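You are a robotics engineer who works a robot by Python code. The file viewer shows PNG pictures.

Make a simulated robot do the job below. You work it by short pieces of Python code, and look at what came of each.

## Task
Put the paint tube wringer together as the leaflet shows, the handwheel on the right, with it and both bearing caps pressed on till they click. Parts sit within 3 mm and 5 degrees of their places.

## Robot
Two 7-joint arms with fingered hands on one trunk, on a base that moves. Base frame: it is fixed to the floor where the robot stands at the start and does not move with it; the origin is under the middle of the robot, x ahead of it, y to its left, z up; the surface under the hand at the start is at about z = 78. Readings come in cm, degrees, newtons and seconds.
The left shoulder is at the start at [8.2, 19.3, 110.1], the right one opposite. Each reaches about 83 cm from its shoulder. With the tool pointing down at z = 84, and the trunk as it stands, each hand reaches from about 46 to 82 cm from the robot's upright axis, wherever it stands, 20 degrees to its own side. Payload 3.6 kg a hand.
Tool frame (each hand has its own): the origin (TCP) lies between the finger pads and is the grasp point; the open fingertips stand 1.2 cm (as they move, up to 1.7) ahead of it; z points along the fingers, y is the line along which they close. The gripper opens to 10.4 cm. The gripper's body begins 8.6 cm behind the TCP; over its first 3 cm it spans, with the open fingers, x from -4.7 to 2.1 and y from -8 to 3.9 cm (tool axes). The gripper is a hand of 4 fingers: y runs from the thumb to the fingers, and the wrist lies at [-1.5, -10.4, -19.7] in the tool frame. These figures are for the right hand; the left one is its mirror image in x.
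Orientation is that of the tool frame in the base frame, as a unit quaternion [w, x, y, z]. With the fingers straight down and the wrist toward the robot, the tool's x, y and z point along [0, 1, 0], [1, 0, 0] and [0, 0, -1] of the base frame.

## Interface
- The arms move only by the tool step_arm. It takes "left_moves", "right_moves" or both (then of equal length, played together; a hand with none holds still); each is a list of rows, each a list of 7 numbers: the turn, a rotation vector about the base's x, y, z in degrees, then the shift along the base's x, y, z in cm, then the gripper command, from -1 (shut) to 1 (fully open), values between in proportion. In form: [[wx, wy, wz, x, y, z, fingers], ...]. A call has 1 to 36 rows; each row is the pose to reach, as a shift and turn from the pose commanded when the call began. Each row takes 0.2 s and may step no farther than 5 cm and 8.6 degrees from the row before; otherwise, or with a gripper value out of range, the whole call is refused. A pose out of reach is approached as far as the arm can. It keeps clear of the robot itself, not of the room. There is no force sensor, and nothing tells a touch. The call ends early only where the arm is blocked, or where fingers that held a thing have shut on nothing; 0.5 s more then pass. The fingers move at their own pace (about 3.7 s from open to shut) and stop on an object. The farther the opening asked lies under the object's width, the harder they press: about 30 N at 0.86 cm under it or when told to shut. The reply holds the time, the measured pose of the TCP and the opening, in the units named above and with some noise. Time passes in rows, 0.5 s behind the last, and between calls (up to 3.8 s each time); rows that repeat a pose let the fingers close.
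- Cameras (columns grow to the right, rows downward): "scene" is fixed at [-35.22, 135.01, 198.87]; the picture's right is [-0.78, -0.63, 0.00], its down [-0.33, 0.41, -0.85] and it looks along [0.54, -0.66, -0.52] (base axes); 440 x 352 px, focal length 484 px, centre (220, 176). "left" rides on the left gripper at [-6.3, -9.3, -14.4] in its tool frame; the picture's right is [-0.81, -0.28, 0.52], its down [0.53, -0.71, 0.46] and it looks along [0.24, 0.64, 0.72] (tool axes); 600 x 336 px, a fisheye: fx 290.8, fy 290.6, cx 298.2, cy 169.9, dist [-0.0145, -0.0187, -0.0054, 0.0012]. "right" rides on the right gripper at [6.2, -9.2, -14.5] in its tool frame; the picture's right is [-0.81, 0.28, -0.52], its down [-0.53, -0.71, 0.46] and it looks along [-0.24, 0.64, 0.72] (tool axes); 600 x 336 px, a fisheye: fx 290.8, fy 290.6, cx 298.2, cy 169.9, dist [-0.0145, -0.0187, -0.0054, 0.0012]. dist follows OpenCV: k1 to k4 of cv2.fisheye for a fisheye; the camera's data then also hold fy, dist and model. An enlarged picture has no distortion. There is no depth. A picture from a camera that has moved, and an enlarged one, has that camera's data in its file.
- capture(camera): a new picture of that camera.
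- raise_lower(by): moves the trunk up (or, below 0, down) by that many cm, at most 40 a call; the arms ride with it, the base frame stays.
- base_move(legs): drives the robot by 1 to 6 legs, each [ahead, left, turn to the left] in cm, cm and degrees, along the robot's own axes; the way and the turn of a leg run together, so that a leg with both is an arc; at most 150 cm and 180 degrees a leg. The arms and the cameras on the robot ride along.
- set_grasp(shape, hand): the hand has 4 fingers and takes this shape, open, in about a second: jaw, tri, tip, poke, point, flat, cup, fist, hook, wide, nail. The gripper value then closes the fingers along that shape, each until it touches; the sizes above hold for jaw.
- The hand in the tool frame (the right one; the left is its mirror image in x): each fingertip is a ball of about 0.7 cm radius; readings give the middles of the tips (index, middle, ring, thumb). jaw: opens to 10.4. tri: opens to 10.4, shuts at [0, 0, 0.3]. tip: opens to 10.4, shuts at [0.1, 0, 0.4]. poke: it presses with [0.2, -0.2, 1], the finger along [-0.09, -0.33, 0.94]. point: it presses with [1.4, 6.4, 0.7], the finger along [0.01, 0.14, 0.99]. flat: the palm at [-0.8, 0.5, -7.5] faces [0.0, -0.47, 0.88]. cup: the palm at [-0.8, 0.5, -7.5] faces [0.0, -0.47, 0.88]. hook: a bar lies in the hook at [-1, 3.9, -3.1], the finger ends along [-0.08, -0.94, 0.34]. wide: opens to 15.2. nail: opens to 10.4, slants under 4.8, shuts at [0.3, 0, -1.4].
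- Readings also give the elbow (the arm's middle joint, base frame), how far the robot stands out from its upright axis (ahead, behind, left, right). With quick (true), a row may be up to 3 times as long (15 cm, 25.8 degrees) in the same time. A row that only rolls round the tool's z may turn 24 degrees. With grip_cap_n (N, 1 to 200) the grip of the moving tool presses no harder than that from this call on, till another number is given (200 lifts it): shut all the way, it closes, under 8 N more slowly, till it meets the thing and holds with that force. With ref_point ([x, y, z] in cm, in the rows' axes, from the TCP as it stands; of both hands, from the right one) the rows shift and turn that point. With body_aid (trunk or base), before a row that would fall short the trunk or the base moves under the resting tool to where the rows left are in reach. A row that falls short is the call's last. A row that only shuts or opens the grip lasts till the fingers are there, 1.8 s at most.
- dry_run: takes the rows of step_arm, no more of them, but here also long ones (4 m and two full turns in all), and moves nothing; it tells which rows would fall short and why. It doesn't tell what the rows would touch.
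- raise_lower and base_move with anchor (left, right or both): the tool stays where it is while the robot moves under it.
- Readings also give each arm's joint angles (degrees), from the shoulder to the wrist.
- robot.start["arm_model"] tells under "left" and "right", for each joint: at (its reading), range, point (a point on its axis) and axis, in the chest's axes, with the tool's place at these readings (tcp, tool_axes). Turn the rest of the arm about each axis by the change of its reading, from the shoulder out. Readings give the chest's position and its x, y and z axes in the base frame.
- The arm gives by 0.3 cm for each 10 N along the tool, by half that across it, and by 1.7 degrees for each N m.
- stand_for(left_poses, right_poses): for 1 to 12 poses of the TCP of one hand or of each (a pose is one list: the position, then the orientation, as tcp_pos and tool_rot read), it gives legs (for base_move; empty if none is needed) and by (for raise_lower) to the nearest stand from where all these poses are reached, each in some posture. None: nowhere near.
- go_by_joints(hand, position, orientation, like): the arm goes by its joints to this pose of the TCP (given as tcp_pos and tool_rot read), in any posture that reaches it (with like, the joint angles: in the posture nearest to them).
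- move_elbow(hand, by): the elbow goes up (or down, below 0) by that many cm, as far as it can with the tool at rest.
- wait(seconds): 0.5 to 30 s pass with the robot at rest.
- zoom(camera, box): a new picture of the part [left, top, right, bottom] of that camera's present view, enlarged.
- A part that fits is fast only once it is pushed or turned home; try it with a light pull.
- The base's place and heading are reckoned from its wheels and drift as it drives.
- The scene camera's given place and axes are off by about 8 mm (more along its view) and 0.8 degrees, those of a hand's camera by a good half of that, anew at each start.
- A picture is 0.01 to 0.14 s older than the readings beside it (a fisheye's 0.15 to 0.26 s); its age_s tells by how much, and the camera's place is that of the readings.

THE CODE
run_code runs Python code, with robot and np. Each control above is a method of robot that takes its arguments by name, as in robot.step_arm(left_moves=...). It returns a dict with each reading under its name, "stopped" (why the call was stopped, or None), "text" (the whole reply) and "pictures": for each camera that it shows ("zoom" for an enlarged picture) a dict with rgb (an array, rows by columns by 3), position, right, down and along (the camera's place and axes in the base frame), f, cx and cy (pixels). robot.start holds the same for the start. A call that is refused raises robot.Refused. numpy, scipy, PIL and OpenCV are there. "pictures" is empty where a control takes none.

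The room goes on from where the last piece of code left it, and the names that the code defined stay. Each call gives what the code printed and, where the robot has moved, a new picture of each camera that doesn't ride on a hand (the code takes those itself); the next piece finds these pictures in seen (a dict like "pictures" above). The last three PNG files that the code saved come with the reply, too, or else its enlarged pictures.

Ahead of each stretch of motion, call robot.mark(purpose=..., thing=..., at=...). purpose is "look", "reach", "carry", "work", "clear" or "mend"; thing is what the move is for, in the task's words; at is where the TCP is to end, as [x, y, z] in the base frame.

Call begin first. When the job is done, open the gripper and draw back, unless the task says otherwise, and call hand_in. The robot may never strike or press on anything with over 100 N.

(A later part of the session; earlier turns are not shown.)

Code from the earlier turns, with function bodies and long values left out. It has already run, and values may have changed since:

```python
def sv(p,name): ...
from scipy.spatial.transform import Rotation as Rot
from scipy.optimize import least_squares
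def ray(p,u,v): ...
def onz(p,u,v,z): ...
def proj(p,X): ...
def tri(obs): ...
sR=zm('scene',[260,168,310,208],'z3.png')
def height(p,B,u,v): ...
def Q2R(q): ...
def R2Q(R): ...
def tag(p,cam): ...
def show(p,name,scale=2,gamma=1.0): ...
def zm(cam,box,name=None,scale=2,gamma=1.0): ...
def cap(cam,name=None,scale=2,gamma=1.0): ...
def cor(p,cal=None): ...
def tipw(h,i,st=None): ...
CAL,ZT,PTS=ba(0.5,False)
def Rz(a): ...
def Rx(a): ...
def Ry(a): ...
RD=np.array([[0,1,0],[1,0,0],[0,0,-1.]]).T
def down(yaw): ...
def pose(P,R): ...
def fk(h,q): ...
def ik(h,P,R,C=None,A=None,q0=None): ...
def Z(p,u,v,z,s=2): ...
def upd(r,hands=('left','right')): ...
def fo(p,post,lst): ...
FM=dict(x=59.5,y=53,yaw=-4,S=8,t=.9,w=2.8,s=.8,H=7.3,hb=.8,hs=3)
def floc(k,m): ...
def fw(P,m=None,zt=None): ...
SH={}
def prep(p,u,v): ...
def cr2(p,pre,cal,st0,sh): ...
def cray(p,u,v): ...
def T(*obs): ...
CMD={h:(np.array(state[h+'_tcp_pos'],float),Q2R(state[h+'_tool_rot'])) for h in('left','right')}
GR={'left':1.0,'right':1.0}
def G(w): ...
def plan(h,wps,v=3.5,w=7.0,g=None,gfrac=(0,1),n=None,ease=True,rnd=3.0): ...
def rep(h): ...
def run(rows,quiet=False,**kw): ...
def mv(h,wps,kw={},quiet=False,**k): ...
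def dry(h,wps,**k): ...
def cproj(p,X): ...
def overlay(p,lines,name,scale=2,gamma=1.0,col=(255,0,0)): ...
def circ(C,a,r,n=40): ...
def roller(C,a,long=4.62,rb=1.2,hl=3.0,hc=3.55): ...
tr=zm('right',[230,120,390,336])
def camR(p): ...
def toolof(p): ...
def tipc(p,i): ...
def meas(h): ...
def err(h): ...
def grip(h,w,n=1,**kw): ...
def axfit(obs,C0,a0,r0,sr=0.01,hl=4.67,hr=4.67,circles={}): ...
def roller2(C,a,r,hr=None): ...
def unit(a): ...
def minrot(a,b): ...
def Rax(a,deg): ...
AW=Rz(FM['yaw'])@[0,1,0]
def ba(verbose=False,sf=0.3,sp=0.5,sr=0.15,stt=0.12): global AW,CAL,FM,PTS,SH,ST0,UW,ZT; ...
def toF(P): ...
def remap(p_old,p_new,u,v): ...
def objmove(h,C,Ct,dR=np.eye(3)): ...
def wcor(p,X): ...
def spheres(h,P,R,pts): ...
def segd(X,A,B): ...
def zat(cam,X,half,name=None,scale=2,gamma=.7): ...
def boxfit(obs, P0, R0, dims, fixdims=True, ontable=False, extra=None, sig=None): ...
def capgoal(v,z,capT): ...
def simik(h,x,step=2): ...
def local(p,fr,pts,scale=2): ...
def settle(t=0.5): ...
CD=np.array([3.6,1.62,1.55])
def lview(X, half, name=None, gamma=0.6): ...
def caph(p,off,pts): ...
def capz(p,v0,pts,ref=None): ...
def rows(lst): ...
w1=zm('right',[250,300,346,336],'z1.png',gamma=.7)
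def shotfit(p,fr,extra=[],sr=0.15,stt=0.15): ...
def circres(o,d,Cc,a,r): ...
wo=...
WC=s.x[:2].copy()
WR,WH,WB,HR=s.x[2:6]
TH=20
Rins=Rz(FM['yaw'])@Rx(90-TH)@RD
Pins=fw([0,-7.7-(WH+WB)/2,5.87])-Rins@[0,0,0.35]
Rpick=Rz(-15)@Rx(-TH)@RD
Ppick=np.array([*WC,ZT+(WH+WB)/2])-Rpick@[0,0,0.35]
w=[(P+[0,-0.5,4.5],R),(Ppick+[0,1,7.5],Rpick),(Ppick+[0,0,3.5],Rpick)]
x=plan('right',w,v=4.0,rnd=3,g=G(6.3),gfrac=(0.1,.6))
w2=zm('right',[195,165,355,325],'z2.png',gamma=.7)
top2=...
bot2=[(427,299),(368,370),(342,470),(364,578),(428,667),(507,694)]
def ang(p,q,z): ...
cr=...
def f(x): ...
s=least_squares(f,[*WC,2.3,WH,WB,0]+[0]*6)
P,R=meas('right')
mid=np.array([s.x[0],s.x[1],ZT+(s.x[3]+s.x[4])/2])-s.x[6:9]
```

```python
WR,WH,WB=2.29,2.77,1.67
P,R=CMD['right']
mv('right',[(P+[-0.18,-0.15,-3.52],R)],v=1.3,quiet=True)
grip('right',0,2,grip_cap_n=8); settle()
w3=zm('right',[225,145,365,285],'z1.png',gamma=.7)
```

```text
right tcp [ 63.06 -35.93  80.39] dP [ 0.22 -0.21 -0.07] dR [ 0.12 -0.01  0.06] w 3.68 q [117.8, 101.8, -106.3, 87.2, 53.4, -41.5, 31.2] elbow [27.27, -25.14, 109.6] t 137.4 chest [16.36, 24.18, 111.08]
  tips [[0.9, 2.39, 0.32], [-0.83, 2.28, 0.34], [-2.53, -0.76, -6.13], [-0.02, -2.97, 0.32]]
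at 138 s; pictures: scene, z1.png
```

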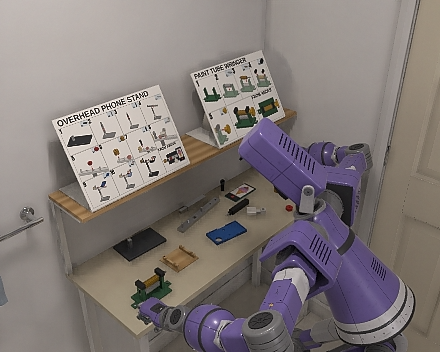

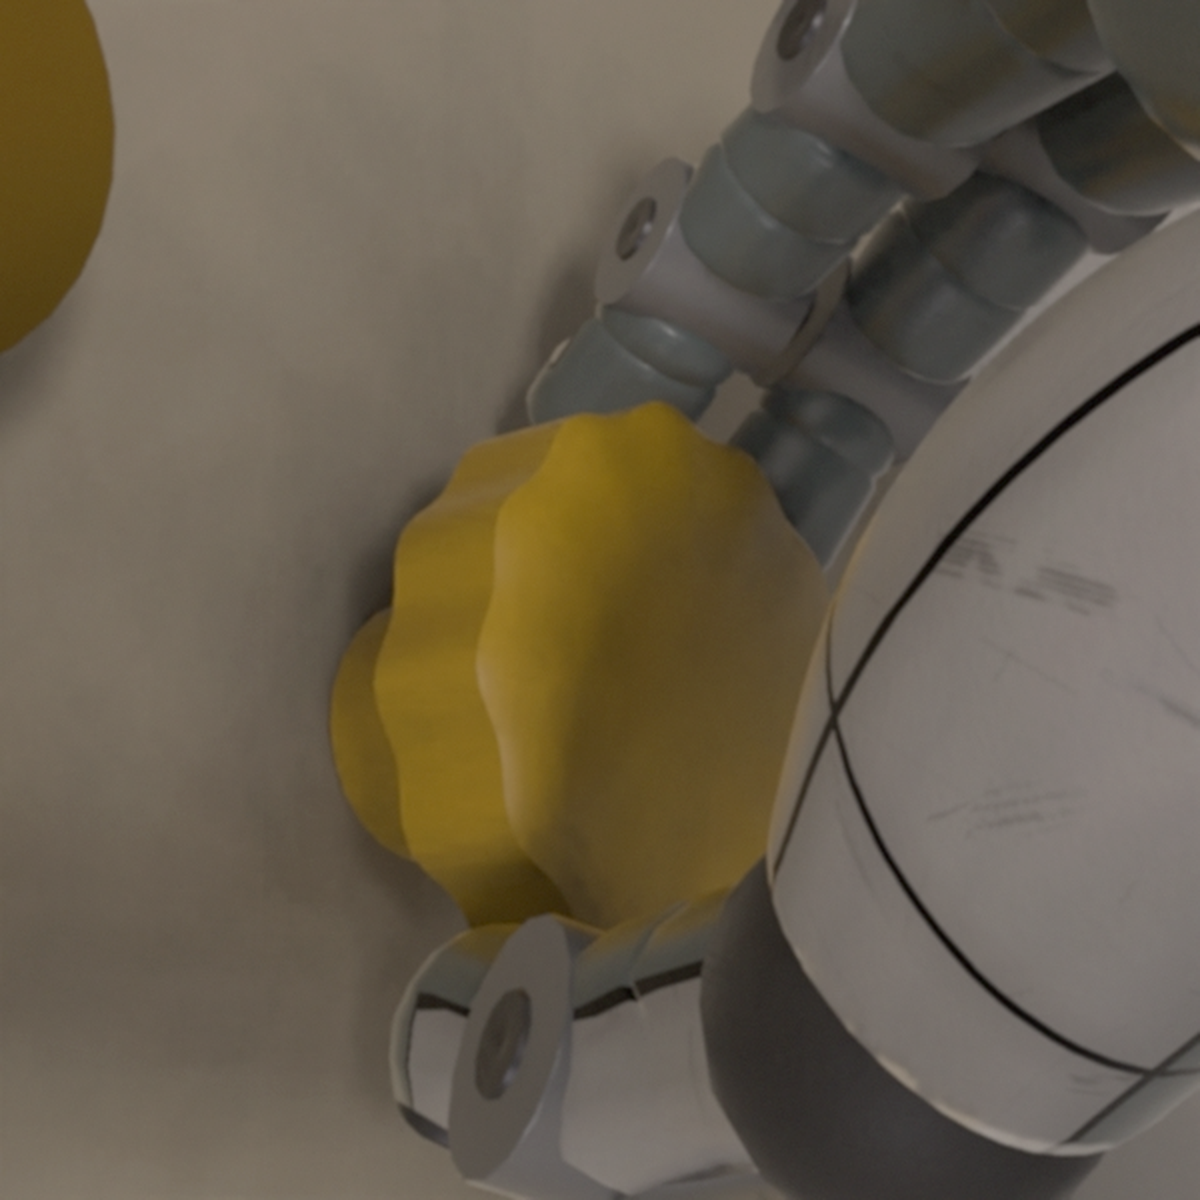

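```python
def wheelfit(cr,P0,R0,circs=[],pts=[],extra=None):
    rays=[(cray(p,q[0]/2,q[1]/2),np.array([WR*np.cos(np.radians(a)),WR*np.sin(np.radians(a)),WH if t else WB]),a,p['cam']) for p,q,t,a in cr]
    cs=[(cray(p,u/2,v/2),z,r,p['cam']) for p,z,r,u,v in circs]; ps=[(cray(p,u/2,v/2),np.array(X,float)) for p,X,u,v in pts]
    def f(x):
        R=Rot.from_rotvec(x[3:6]).as_matrix()@R0; e=[]
        for (o,d),X,a,c in rays:
            t=R@[-np.sin(np.radians(a)),np.cos(np.radians(a)),0]; m=unit(np.cross(d,t)); n=np.cross(m,d); v=x[:3]+R@X-o; e+=[m@v/0.02,n@v/(0.02+0.05*abs(n@t))]
        for (o,d),z,r,c in cs: e.append(circres(o,d,x[:3]+R[:,2]*z,R[:,2],r)/(0.03 if c=='scene' else 0.02))
        for (o,d),X in ps: e+=list(np.cross(d,x[:3]+R@X-o)/0.02)
        if extra: e+=list(extra(x[:3],R))
        return np.array(e)
    s=least_squares(f,np.r_[P0,0,0,0],diff_step=None); R=Rot.from_rotvec(s.x[3:6]).as_matrix()@R0; sd=np.sqrt(np.diag(np.linalg.pinv(s.jac.T@s.jac)))
    print('cost',round(s.cost,1),s.x[:3],R[:,2].round(3).tolist(),'sd',sd[:3],np.degrees(sd[3:])); return s.x[:3],R
cr3=[(w3,q,1,a) for a,q in[(15,(660,402)),(-15,(752,455)),(45,(568,420)),(75,(500,505)),(105,(476,665)),(135,(512,835)),(-45,(822,570))]]+[(w3,q,0,a) for a,q in[(45,(470,448)),(75,(400,535)),(105,(374,685)),(135,(408,850))]]
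hub3=[(w3,0,1.15,*q) for q in[(385,610),(345,655),(330,720),(345,790),(385,845)]]
Pw,Rw=wheelfit(cr3,[*WC,ZT],np.eye(3),hub3)
P,R=meas('right'); whT=(R.T@(Pw-P),R.T@Rw); print(whT[0],whT[1][:,2],[Rw.T@(tipw('right',i)-Pw) for i in(0,1,3)])
Rg=minrot(Rins@whT[1][:,2],-AW)@Rins; Pg=fw([0,-7.9,5.87])-Rg@whT[0]; print(Pg)
P,R=CMD['right']
w=[(P+[0,0.5,7.5],R),(Pg+[-1,-7,6],Rg),(Pg-AW*0.8,Rg),(Pg,Rg)]
x=plan('right',w,v=3.6,rnd=4); simik('right',x,2); dry('right',w,v=3.6,rnd=4)
```

```text
cost 5.6 [ 62.86 -35.88  78.06] [0.007, 0.022, 1.0] sd [0.04 0.05 0.05] [0.29 0.38 0.58]
[ 0.74 -0.18  2.18] [-0.32  0.   -0.95] [array([ 2.69, -0.  ,  1.74]), array([ 2.15, -1.56,  2.27]), array([-2.72,  0.55,  2.03])]
[60.05 45.09 83.84]
0 [ 62.8 -35.6  81.6] 0.0 [ 118.  103. -104.   89.   54.  -44.   30.] elb [ 27. -25. 110.] w [ 54. -28. 101.] [ 57. -30.  97.]
2 [ 62.8 -34.1  87.2] 0.0 [121. 106. -96.  94.  58. -54.  23.] elb [ 25. -25. 110.] w [ 54. -27. 106.] [ 57. -29. 102.]
4 [ 62.4 -27.3  88.2] 0.0 [123. 108. -94. 103.  63. -58.  29.] elb [ 24. -25. 110.] w [ 53. -23. 108.] [ 56. -24. 104.]
6 [ 62.1 -20.2  88.3] 0.0 [124. 108. -94. 112.  67. -59.  37.] elb [ 24. -25. 110.] w [ 52. -19. 108.] [ 55. -20. 104.]
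8 [ 61.7 -13.1  88.5] 0.0 [125. 108. -96. 119.  69. -57.  47.] elb [ 24. -25. 109.] w [ 51. -15. 108.] [ 55. -15. 104.]
10 [61.3 -6.  88.7] 0.0 [126. 106. -98. 126.  69. -53.  58.] elb [ 25. -25. 109.] w [ 51. -11. 108.] [ 54. -11. 103.]
12 [61.   1.  88.9] 0.0 [ 127.  102. -101.  131.   64.  -48.   71.] elb [ 27. -25. 109.] w [ 50.  -7. 107.] [ 53.  -6. 102.]
14 [60.6  8.1 89.1] 0.0 [ 126.   96. -105.  136.   54.  -42.   89.] elb [ 30. -24. 109.] w [ 49.  -3. 105.] [ 53.  -1. 101.]
16 [60.2 15.2 89.3] 0.0 [ 124.   87. -108.  138.   36.  -38.  113.] elb [ 35. -23. 109.] w [ 49.   2. 103.] [ 52.   5. 100.]
18 [59.9 22.3 89.4] 0.0 [ 115.   76. -104.  138.   16.  -40.  138.] elb [ 40. -20. 108.] w [ 48.   7. 101.] [52. 10. 98.]
20 [59.5 29.3 89.6] 0.0 [106.  64. -99. 135.   0. -44. 154.] elb [ 45. -16. 105.] w [48. 12. 98.] [51. 16. 96.]
22 [59.2 36.4 89.5] 0.0 [ 98.  50. -95. 129. -12. -48. 163.] elb [ 48. -10. 101.] w [48. 18. 95.] [51. 22. 94.]
24 [59.7 42.3 85.8] 0.0 [ 92.  38. -94. 117. -20. -48. 167.] elb [49. -5. 96.] w [48. 24. 91.] [52. 28. 89.]
26 [60.1 45.1 83.8] 0.0 [ 90.  32. -94. 110. -22. -48. 168.] elb [49. -2. 95.] w [48. 27. 89.] [52. 31. 87.]
27 every row is in reach
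right fingertips at the last pose, as now bent (base frame): [[62.5, 45.5, 84.5], [62.4, 45.0, 82.8], [59.1, 38.1, 83.5], [57.1, 45.5, 83.7]]
at 138 s; pictures: scene
```

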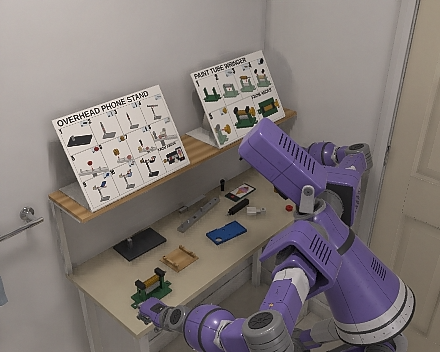

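```python
import inspect
P,R=CMD['right']
w=[(P+[0,0.5,7.5],R),(Pg+[-1,-7,6],Rg),(Pg-AW*0.8,Rg),(Pg,Rg)]
x=plan('right',w,v=3.6,rnd=4)
print(len(x),GR); print(robot.dry_run(right_moves=x.tolist())['text'])
for r_ in x[::2]:
    Pi=P+r_[3:6]; Ri=Rot.from_rotvec(r_[:3],degrees=True).as_matrix()@R
    print(Pi.round(1),(Pi+Ri@whT[0]).round(1))
p=cap('scene','z1.png',3)
p=cap('right','z2.png',2)
p=cap('left','z3.png',2)
```

```text
27 {'left': -0.3076923076923077, 'right': -1.0}
every row is in reach
right fingertips at the last pose, as now bent (base frame): [[62.5, 45.5, 84.5], [62.4, 45.0, 82.8], [59.1, 38.1, 83.5], [57.1, 45.5, 83.7]]
[ 62.8 -35.6  81.6] [ 62.7 -35.6  79.3]
[ 62.8 -34.1  87.2] [ 62.6 -34.1  84.9]
[ 62.4 -27.3  88.2] [ 62.3 -26.9  85.9]
[ 62.1 -20.2  88.3] [ 62.  -19.5  86.2]
[ 61.7 -13.1  88.5] [ 61.7 -12.1  86.5]
[61.3 -6.  88.7] [61.3 -4.7 86.8]
[61.   1.  88.9] [61.   2.7 87.2]
[60.6  8.1 89.1] [60.6 10.  87.7]
[60.2 15.2 89.3] [60.3 17.2 88.2]
[59.9 22.3 89.4] [59.9 24.4 88.7]
[59.5 29.3 89.6] [59.5 31.6 89.2]
[59.2 36.4 89.5] [59.2 38.7 89.4]
[59.7 42.3 85.8] [59.7 44.6 85.8]
[60.1 45.1 83.8] [60.  47.4 83.8]
at 138 s; pictures: scene, z1.png, z2.png, z3.png
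```

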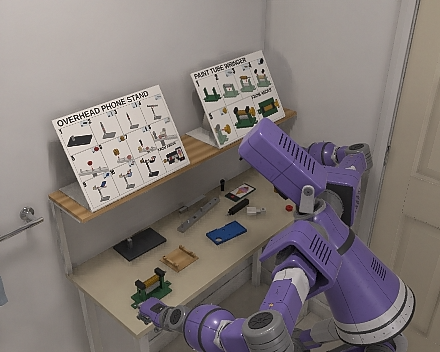

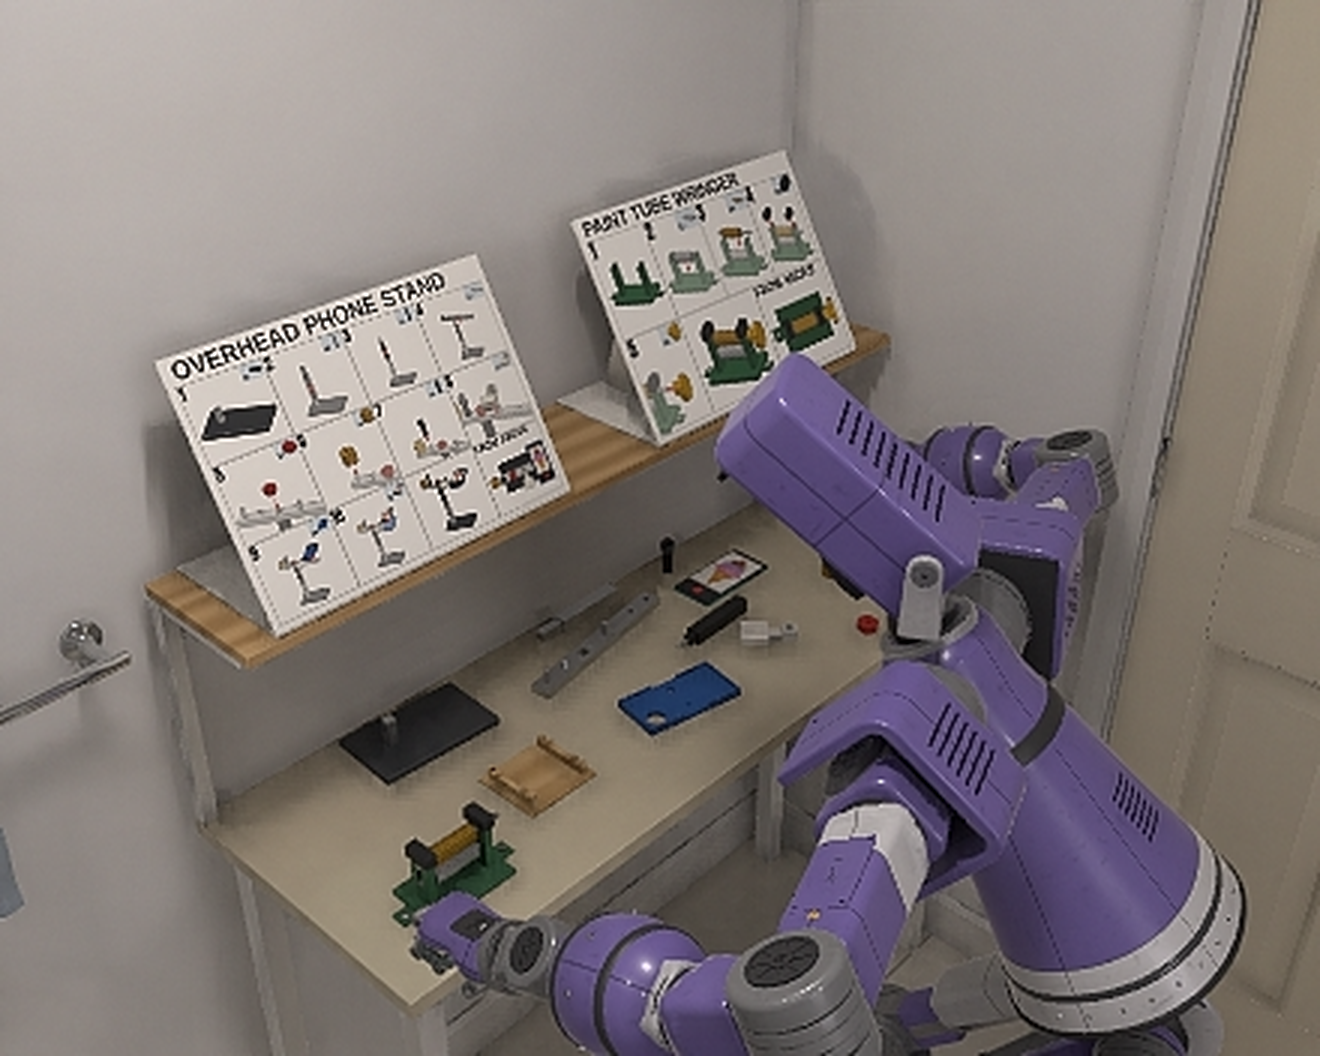

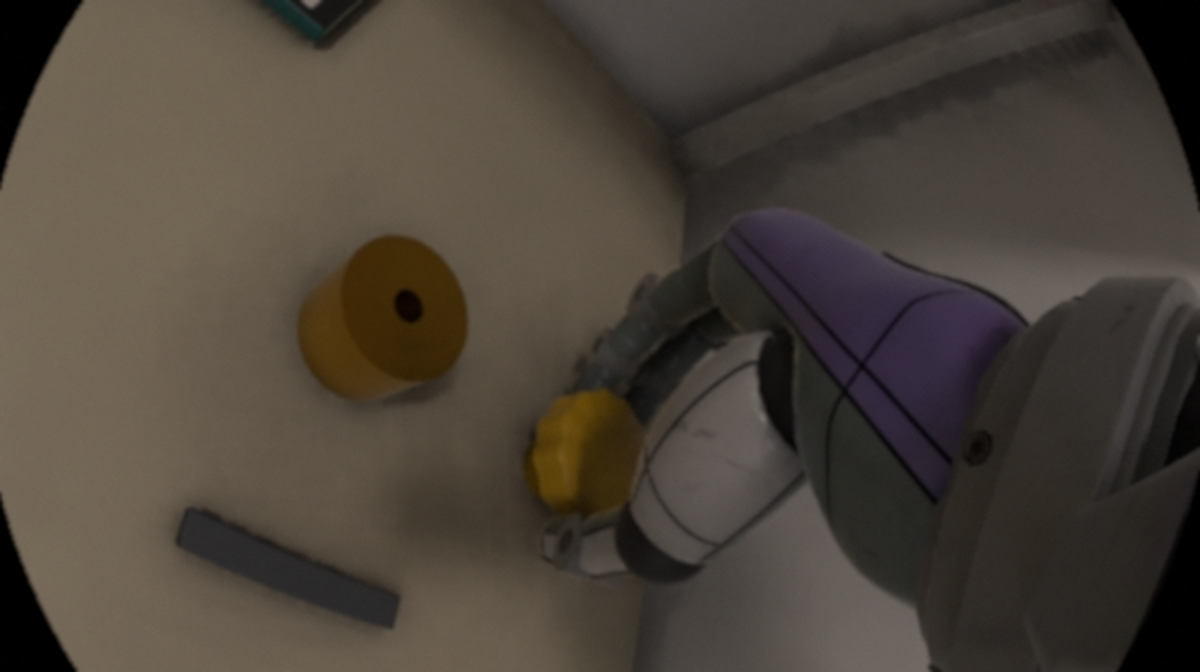

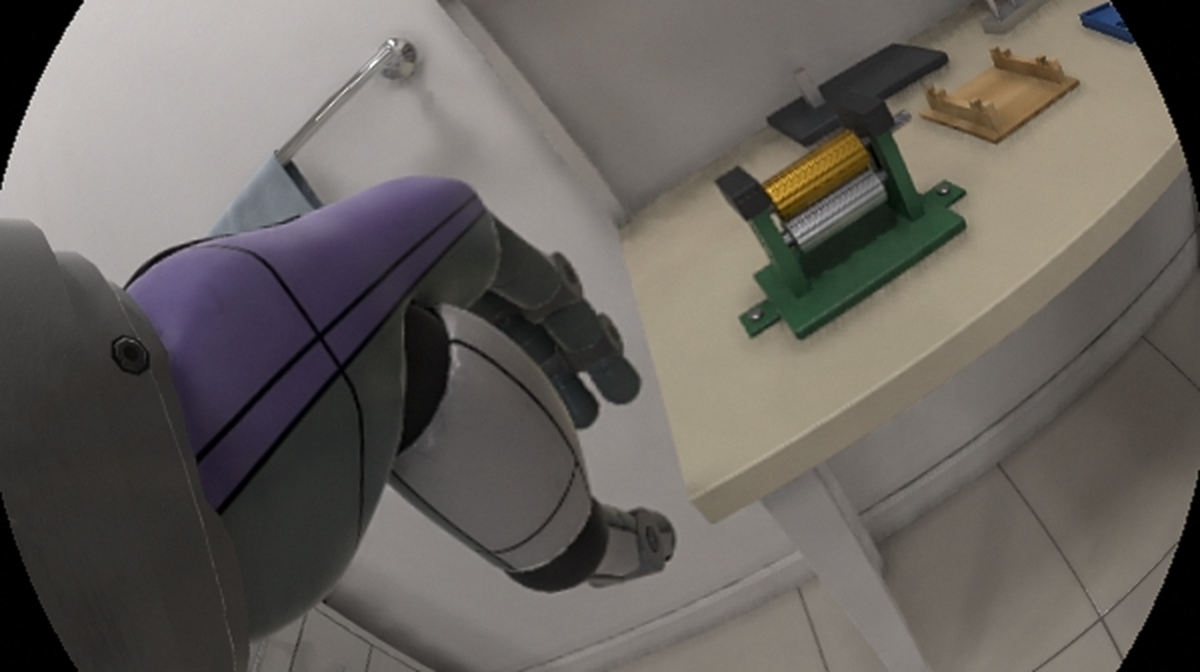

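```python
pr=cap('right'); ps=cap('scene')
print('brown base edge',Z(pr,305,330,ZT),Z(pr,355,398,ZT),'top',[Z(pr,408,305,z) for z in (82,83,84)])
print('bar',Z(pr,180,545,ZT),Z(pr,390,628,ZT))
print('black post',Z(ps,667/1.5,572/1.5,ZT),'white',Z(ps,750/1.5,640/1.5,ZT),'black bar',Z(ps,690/1.5,642/1.5,ZT),Z(ps,745/1.5,608/1.5,ZT),'red',Z(ps,867/1.5,628/1.5,ZT),'blue',Z(ps,650/1.5,733/1.5,ZT))
```

```text
brown base edge [ 63.31 -26.33  77.98] [ 62.26 -28.38  77.98] top [array([ 63.2 , -27.23,  82.  ]), array([ 62.58, -26.78,  83.  ]), array([ 61.95, -26.32,  84.  ])]
bar [ 56.85 -24.95  77.98] [ 56.48 -31.05  77.98]
black post [ 83.71 -11.46  77.98] white [63.17 -5.17 77.98] black bar [69.46  0.73 77.98] [ 68.6  -11.26  77.98] red [ 51.92 -18.48  77.98] blue [60.73 20.08 77.98]
at 138 s; pictures: none, as the robot has not moved
```

```python
robot.mark(purpose='carry',thing='handwheel',at=[float(v) for v in (Pg+AW*2.6).round(1)])
r=run({'right':x})
settle(); rep('right')
C=fw([0,-7.9,5.87])
pl=zat('left',C,45,'z1.png'); pr=zat('right',C,70,'z2.png'); ps=zat('scene',C,30,'z3.png',3)
```

```text
right tcp [60.   45.18 83.86] dP [-0.05  0.09  0.02] dR [ 0.09 -0.22 -0.01] w 3.78 q [73.5, 30.7, -73.9, 110.0, -17.6, -42.2, 147.8] elbow [44.74, -2.29, 89.2] t 143.7 chest [16.36, 24.19, 111.07]
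  tips [[0.9, 2.39, 0.32], [-0.83, 2.28, 0.34], [-2.57, -0.39, -6.65], [-0.02, -2.97, 0.32]]
right tcp [59.98 45.17 83.9 ] dP [-0.07  0.08  0.06] dR [ 0.09 -0.22 -0.01] w 3.78 q [73.5, 30.7, -73.9, 110.0, -17.6, -42.3, 147.8] elbow [44.74, -2.29, 89.2] t 144.2 chest [16.36, 24.18, 111.08]
  tips [[0.9, 2.39, 0.32], [-0.83, 2.28, 0.34], [-2.57, -0.39, -6.65], [-0.02, -2.97, 0.32]]
at 144 s; pictures: scene, z1.png, z2.png, z3.png
```

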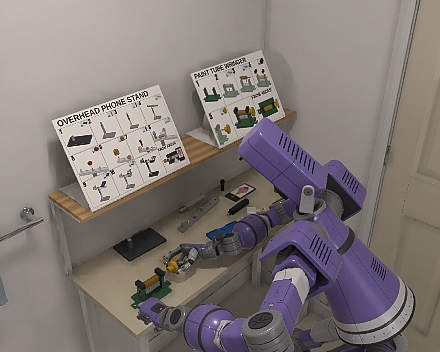

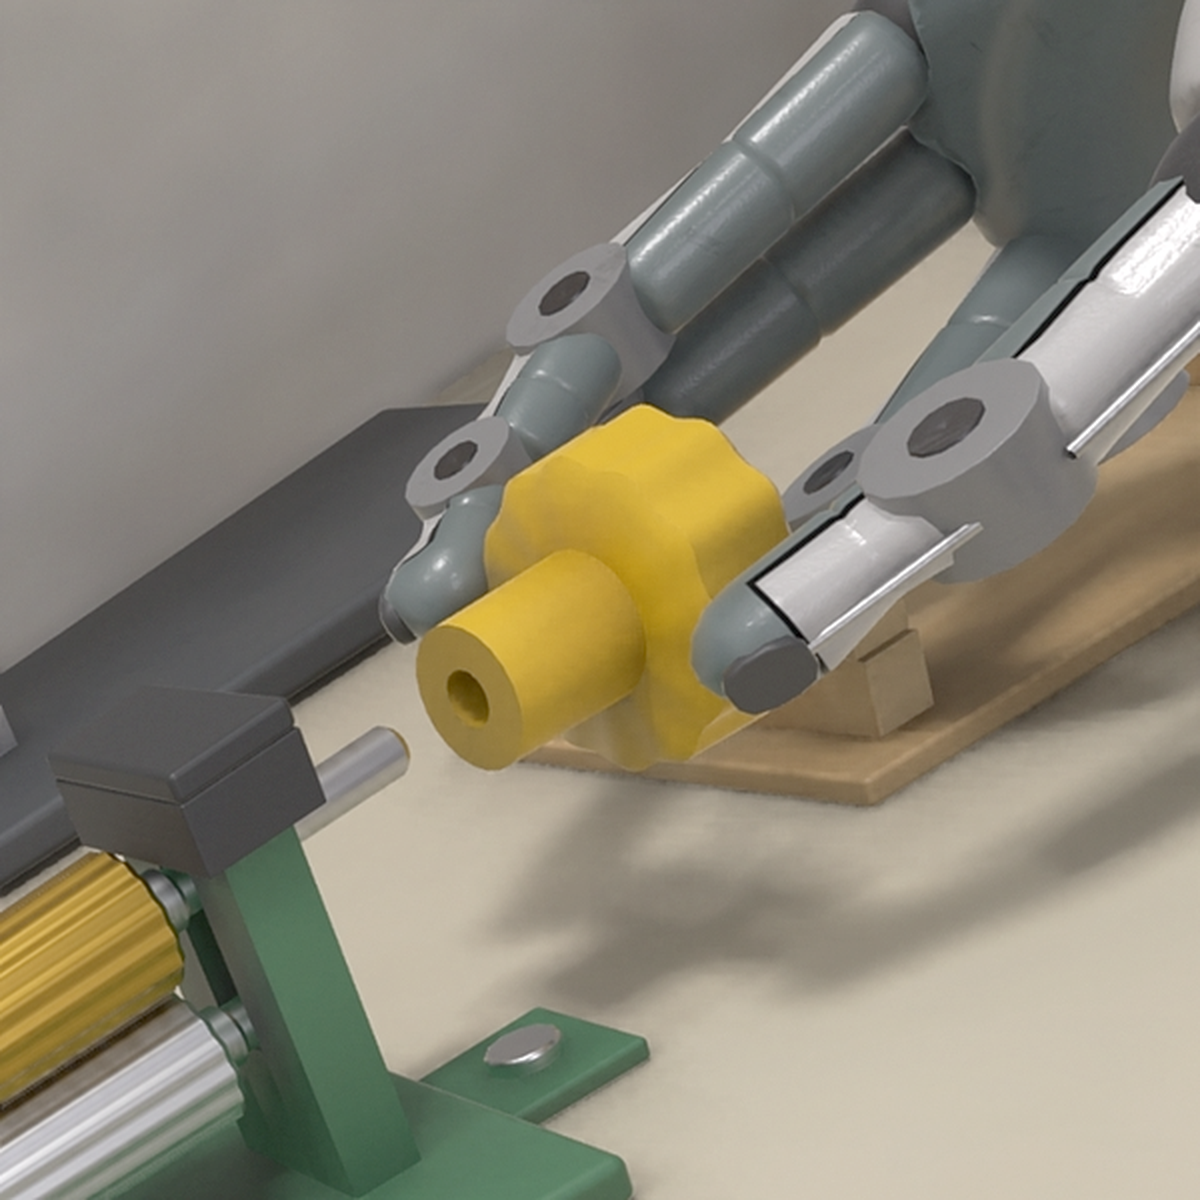

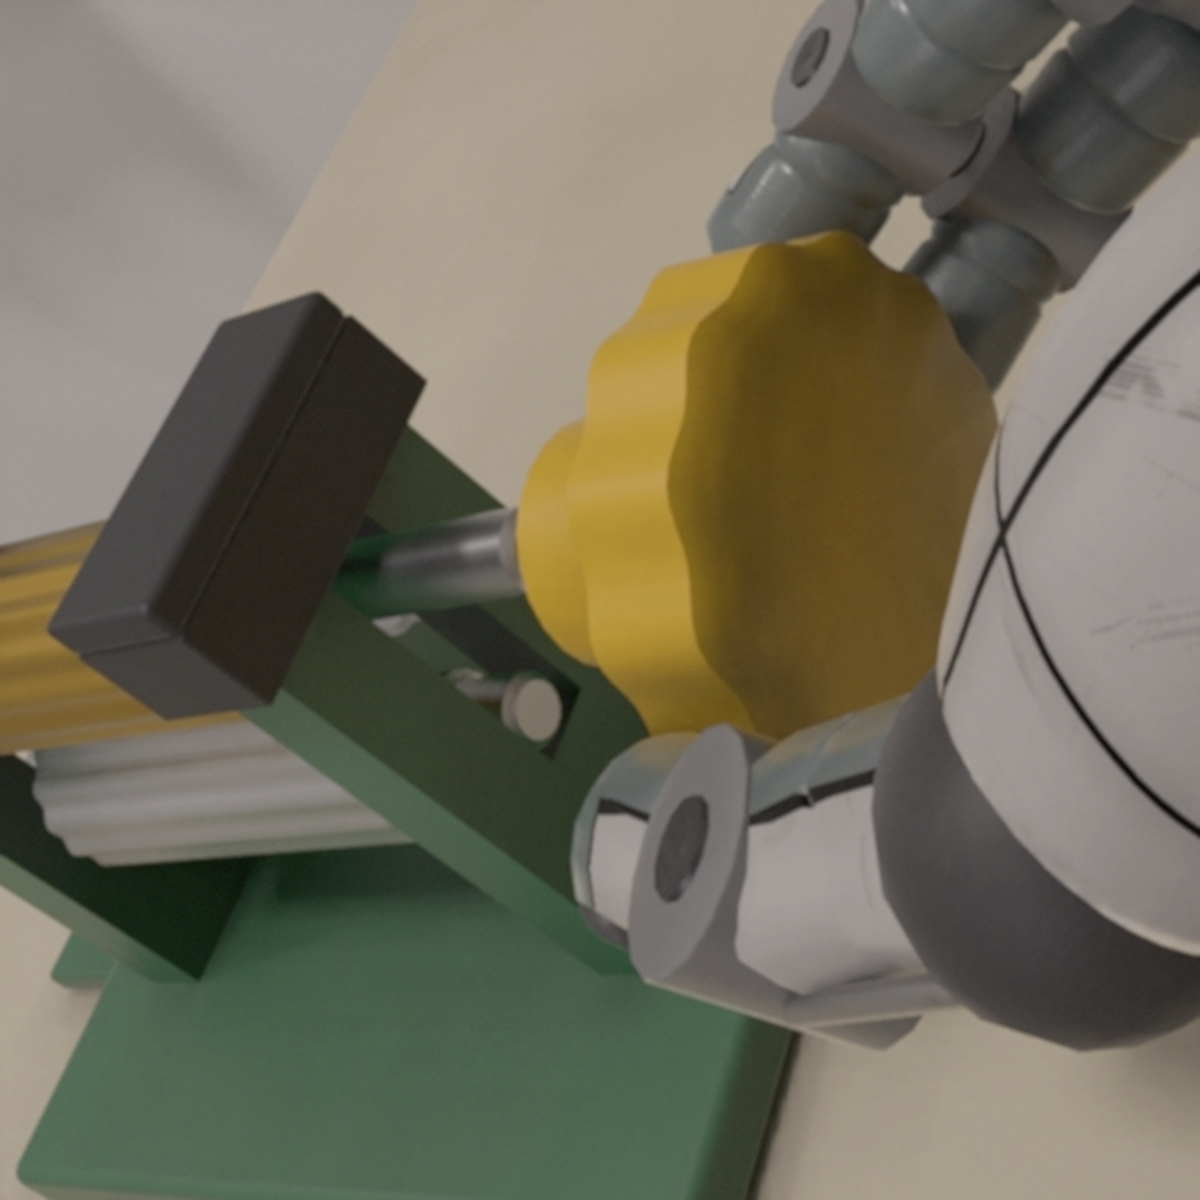

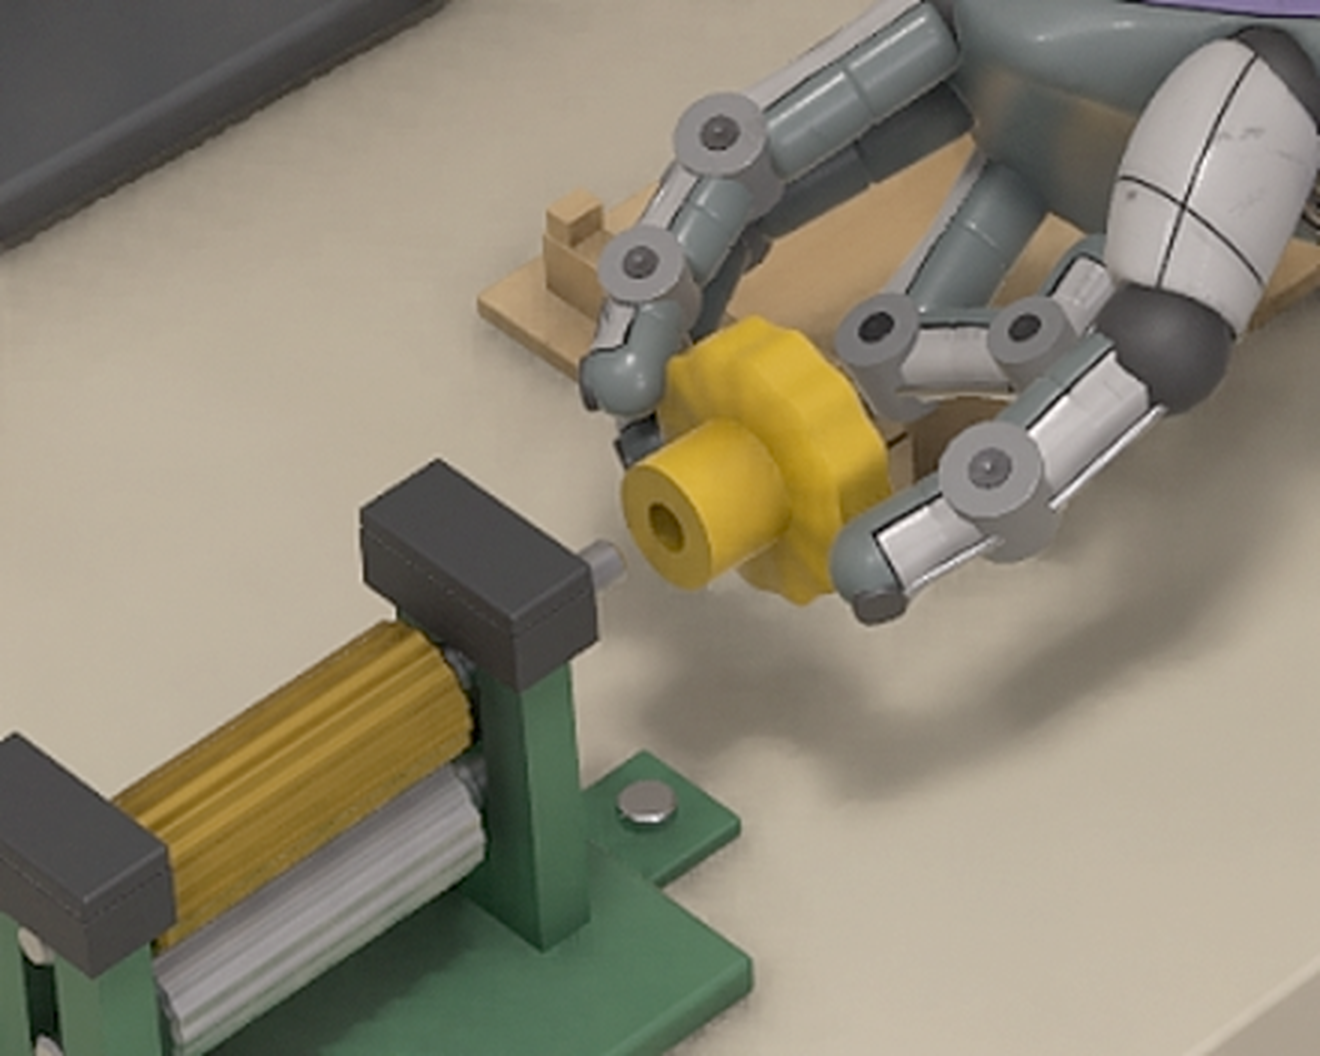

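```python
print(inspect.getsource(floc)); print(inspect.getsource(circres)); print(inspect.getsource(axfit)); print(FM,PTS,CD)
cb=6.56
def cc(su,sv): return fw([su*1.8,-4.2+sv*0.81,cb])
for p,L,s in [(pl,[(cc(-1,1),215,877),(cc(-1,-1),326,802),(cc(1,1),78,847),(fw([-1.5,-4.7,.71]),418,1160),(fw([-1.5,-3.7,.71]),355,1197),(PTS['screwR'],522,1045)],2),
 (ps,[(cc(-1,1),521,691),(cc(-1,-1),598,637),(cc(1,1),364,580),(fw([-1.5,-4.7,.71]),590,917),(fw([-1.5,-3.7,.71]),543,949),(PTS['screwR'],647,799)],3),
 (pr,[(cc(-1,1),168,718),(cc(-1,-1),272,703),(cc(1,-1),426,381),(fw([-1.5,-3.7,.71]),605,973),(fw([-1.5,3.7,.71]),200,979)],2)]:
    print(p['cam'],[(cproj(p,X)[0]*s-[u,v]).round(0).tolist() for X,u,v in L])
    shotfit(p,[],[(X,u*2/s,v*2/s) for X,u,v in L])
    print(p['cam'],[(cproj(p,X)[0]*s-[u,v]).round(0).tolist() for X,u,v in L])
def wheel_lines(Pw,Rw):
    a=Rw[:,2]; t=np.radians(np.arange(0,361,3)); rr=WR-0.1+0.1*np.cos(12*(t-np.radians(15)))
    rim=lambda z: Pw+np.c_[rr*np.cos(t),rr*np.sin(t),np.full_like(t,z)]@Rw.T
    return [circ(Pw,a,1.15),circ(Pw,a,0.43),circ(Pw+a*WB,a,1.15),rim(WB),rim(WH)]
Pm,Rm=meas('right'); Pw=Pm+Rm@whT[0]; Rw=Rm@whT[1]; print(toF(Pw),Rw[:,2])
SL=[circ(fw([0,v,5.86]),AW,0.39) for v in (-6.9,-6,-5)]
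overlay(pl,wheel_lines(Pw,Rw)+SL,'z1.png',2,.7); overlay(pr,wheel_lines(Pw,Rw)+SL,'z2.png',2,.7); overlay(ps,wheel_lines(Pw,Rw)+SL,'z3.png',3,.7)
```

```text
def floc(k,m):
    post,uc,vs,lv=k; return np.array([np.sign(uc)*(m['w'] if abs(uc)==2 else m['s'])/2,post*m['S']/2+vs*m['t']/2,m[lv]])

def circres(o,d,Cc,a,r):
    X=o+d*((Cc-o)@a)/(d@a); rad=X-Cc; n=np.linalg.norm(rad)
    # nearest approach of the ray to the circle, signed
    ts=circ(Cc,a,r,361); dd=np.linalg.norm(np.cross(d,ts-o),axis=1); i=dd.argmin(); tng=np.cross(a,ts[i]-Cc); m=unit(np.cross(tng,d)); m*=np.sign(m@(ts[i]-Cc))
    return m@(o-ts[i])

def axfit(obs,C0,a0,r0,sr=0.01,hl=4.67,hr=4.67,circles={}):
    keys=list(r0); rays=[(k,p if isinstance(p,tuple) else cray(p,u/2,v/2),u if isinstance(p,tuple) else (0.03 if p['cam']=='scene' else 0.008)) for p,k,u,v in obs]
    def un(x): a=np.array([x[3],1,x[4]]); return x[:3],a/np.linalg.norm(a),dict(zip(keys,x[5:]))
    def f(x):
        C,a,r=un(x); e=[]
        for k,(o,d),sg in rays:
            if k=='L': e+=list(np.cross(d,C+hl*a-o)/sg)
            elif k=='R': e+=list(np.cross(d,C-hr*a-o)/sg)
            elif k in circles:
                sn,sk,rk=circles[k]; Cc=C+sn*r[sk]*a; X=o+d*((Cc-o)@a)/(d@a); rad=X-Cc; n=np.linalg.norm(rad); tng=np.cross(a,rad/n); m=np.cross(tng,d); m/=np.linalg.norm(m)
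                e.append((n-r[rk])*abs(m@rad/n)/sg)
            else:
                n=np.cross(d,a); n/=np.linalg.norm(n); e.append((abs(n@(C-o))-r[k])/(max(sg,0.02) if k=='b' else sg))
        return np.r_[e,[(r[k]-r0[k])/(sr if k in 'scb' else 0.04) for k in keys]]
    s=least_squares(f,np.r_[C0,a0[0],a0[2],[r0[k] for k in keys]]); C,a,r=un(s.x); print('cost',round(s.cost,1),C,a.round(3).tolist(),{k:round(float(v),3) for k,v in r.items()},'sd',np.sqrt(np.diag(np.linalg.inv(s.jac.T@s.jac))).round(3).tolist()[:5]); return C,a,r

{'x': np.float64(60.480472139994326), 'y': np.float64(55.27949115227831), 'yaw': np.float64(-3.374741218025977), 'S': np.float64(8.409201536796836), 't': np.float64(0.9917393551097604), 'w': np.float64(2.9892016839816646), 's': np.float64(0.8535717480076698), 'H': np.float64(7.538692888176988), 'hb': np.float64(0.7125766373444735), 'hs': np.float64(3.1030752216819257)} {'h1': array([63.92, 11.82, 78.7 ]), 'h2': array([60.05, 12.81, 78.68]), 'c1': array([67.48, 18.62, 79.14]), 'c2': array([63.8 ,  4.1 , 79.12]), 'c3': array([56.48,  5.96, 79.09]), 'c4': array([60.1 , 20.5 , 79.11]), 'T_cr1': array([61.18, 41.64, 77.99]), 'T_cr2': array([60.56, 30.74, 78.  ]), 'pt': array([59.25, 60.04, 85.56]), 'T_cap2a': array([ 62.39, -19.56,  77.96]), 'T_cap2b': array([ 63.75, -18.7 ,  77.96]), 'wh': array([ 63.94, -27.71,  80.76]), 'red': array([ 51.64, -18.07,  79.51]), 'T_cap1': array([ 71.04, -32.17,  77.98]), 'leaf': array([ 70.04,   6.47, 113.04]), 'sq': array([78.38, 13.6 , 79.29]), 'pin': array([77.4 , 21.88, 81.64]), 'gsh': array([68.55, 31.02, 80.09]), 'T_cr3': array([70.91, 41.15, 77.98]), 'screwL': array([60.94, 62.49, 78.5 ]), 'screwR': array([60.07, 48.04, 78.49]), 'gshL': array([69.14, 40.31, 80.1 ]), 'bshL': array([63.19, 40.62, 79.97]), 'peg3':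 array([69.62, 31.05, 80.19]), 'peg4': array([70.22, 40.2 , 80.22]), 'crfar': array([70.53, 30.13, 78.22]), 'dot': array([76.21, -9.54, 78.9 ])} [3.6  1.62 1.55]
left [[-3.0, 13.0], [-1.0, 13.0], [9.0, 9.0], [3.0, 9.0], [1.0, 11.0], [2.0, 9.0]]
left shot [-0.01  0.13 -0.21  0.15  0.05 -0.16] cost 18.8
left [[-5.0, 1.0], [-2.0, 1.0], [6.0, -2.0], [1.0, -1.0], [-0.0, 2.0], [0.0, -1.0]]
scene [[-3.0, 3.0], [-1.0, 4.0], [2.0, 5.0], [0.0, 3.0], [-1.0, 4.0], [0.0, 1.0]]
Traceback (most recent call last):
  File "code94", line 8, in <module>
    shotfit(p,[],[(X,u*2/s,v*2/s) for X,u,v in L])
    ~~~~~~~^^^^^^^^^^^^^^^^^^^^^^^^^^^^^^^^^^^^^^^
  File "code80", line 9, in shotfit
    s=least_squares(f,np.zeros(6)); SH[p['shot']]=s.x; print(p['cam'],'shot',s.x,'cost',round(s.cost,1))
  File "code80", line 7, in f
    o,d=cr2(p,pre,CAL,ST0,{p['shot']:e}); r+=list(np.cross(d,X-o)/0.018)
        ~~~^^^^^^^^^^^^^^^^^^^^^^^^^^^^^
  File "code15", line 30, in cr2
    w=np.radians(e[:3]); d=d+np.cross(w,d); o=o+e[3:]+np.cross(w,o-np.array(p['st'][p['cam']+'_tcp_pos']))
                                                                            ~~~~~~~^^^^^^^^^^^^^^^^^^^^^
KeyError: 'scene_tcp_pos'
at 144 s; pictures: none, as the robot has not moved
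```

```python
for p,L,s in [(pl,[(cc(-1,1),215,877),(cc(-1,-1),326,802),(cc(1,1),78,847),(fw([-1.5,-4.7,.71]),418,1160),(fw([-1.5,-3.7,.71]),355,1197),(PTS['screwR'],522,1045)],2),
 (pr,[(cc(-1,1),168,718),(cc(-1,-1),272,703),(cc(1,-1),426,381),(fw([-1.5,-3.7,.71]),605,973),(fw([-1.5,3.7,.71]),200,979),(fw([0.427,-4.7,3.1]),579,689),(fw([-0.427,-4.7,3.1]),553,757)],2)]:
    SH.pop(p['shot'],None)
    print(p['cam'],[(cproj(p,X)[0]*s-[u,v]).round(0).tolist() for X,u,v in L])
    shotfit(p,[],[(X,u*2/s,v*2/s) for X,u,v in L])
    print(p['cam'],[(cproj(p,X)[0]*s-[u,v]).round(0).tolist() for X,u,v in L])
def wheel_lines(Pw,Rw,hr=1.15):
    a=Rw[:,2]; t=np.radians(np.arange(0,361,3)); rr=WR-0.1+0.1*np.cos(12*(t-np.radians(15)))
    rim=lambda z: Pw+np.c_[rr*np.cos(t),rr*np.sin(t),np.full_like(t,z)]@Rw.T
    return [circ(Pw,a,hr),circ(Pw,a,0.43),circ(Pw+a*WB,a,hr),rim(WB),rim(WH)]
Pm,Rm=meas('right'); Pw=Pm+Rm@whT[0]; Rw=Rm@whT[1]; print(toF(Pw),Rw[:,2])
SL=[circ(fw([0,v,5.86]),AW,0.39) for v in (-6.9,-6,-5)]
overlay(pl,wheel_lines(Pw,Rw)+SL,'z1.png',2,.7); overlay(pr,wheel_lines(Pw,Rw)+SL,'z2.png',2,.7); overlay(ps,wheel_lines(Pw,Rw)+SL,'z3.png',3,.7)
```

```text
left [[-3.0, 13.0], [-1.0, 13.0], [9.0, 9.0], [3.0, 9.0], [1.0, 11.0], [2.0, 9.0]]
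left shot [-0.01  0.13 -0.21  0.15  0.05 -0.16] cost 18.8
left [[-5.0, 1.0], [-2.0, 1.0], [6.0, -2.0], [1.0, -1.0], [-0.0, 2.0], [0.0, -1.0]]
right [[13.0, 11.0], [13.0, 11.0], [13.0, 9.0], [7.0, 12.0], [5.0, 11.0], [15.0, 7.0], [12.0, 14.0]]
right shot [ 0.16  0.12  0.09 -0.08 -0.13 -0.11] cost 9.5
right [[1.0, -0.0], [-0.0, -0.0], [1.0, -0.0], [-3.0, -1.0], [-1.0, 1.0], [3.0, -4.0], [1.0, 3.0]]
[-0.06 -7.79  5.91] [-0.06 -1.   -0.  ]
at 144 s; pictures: z1.png, z2.png, z3.png
```

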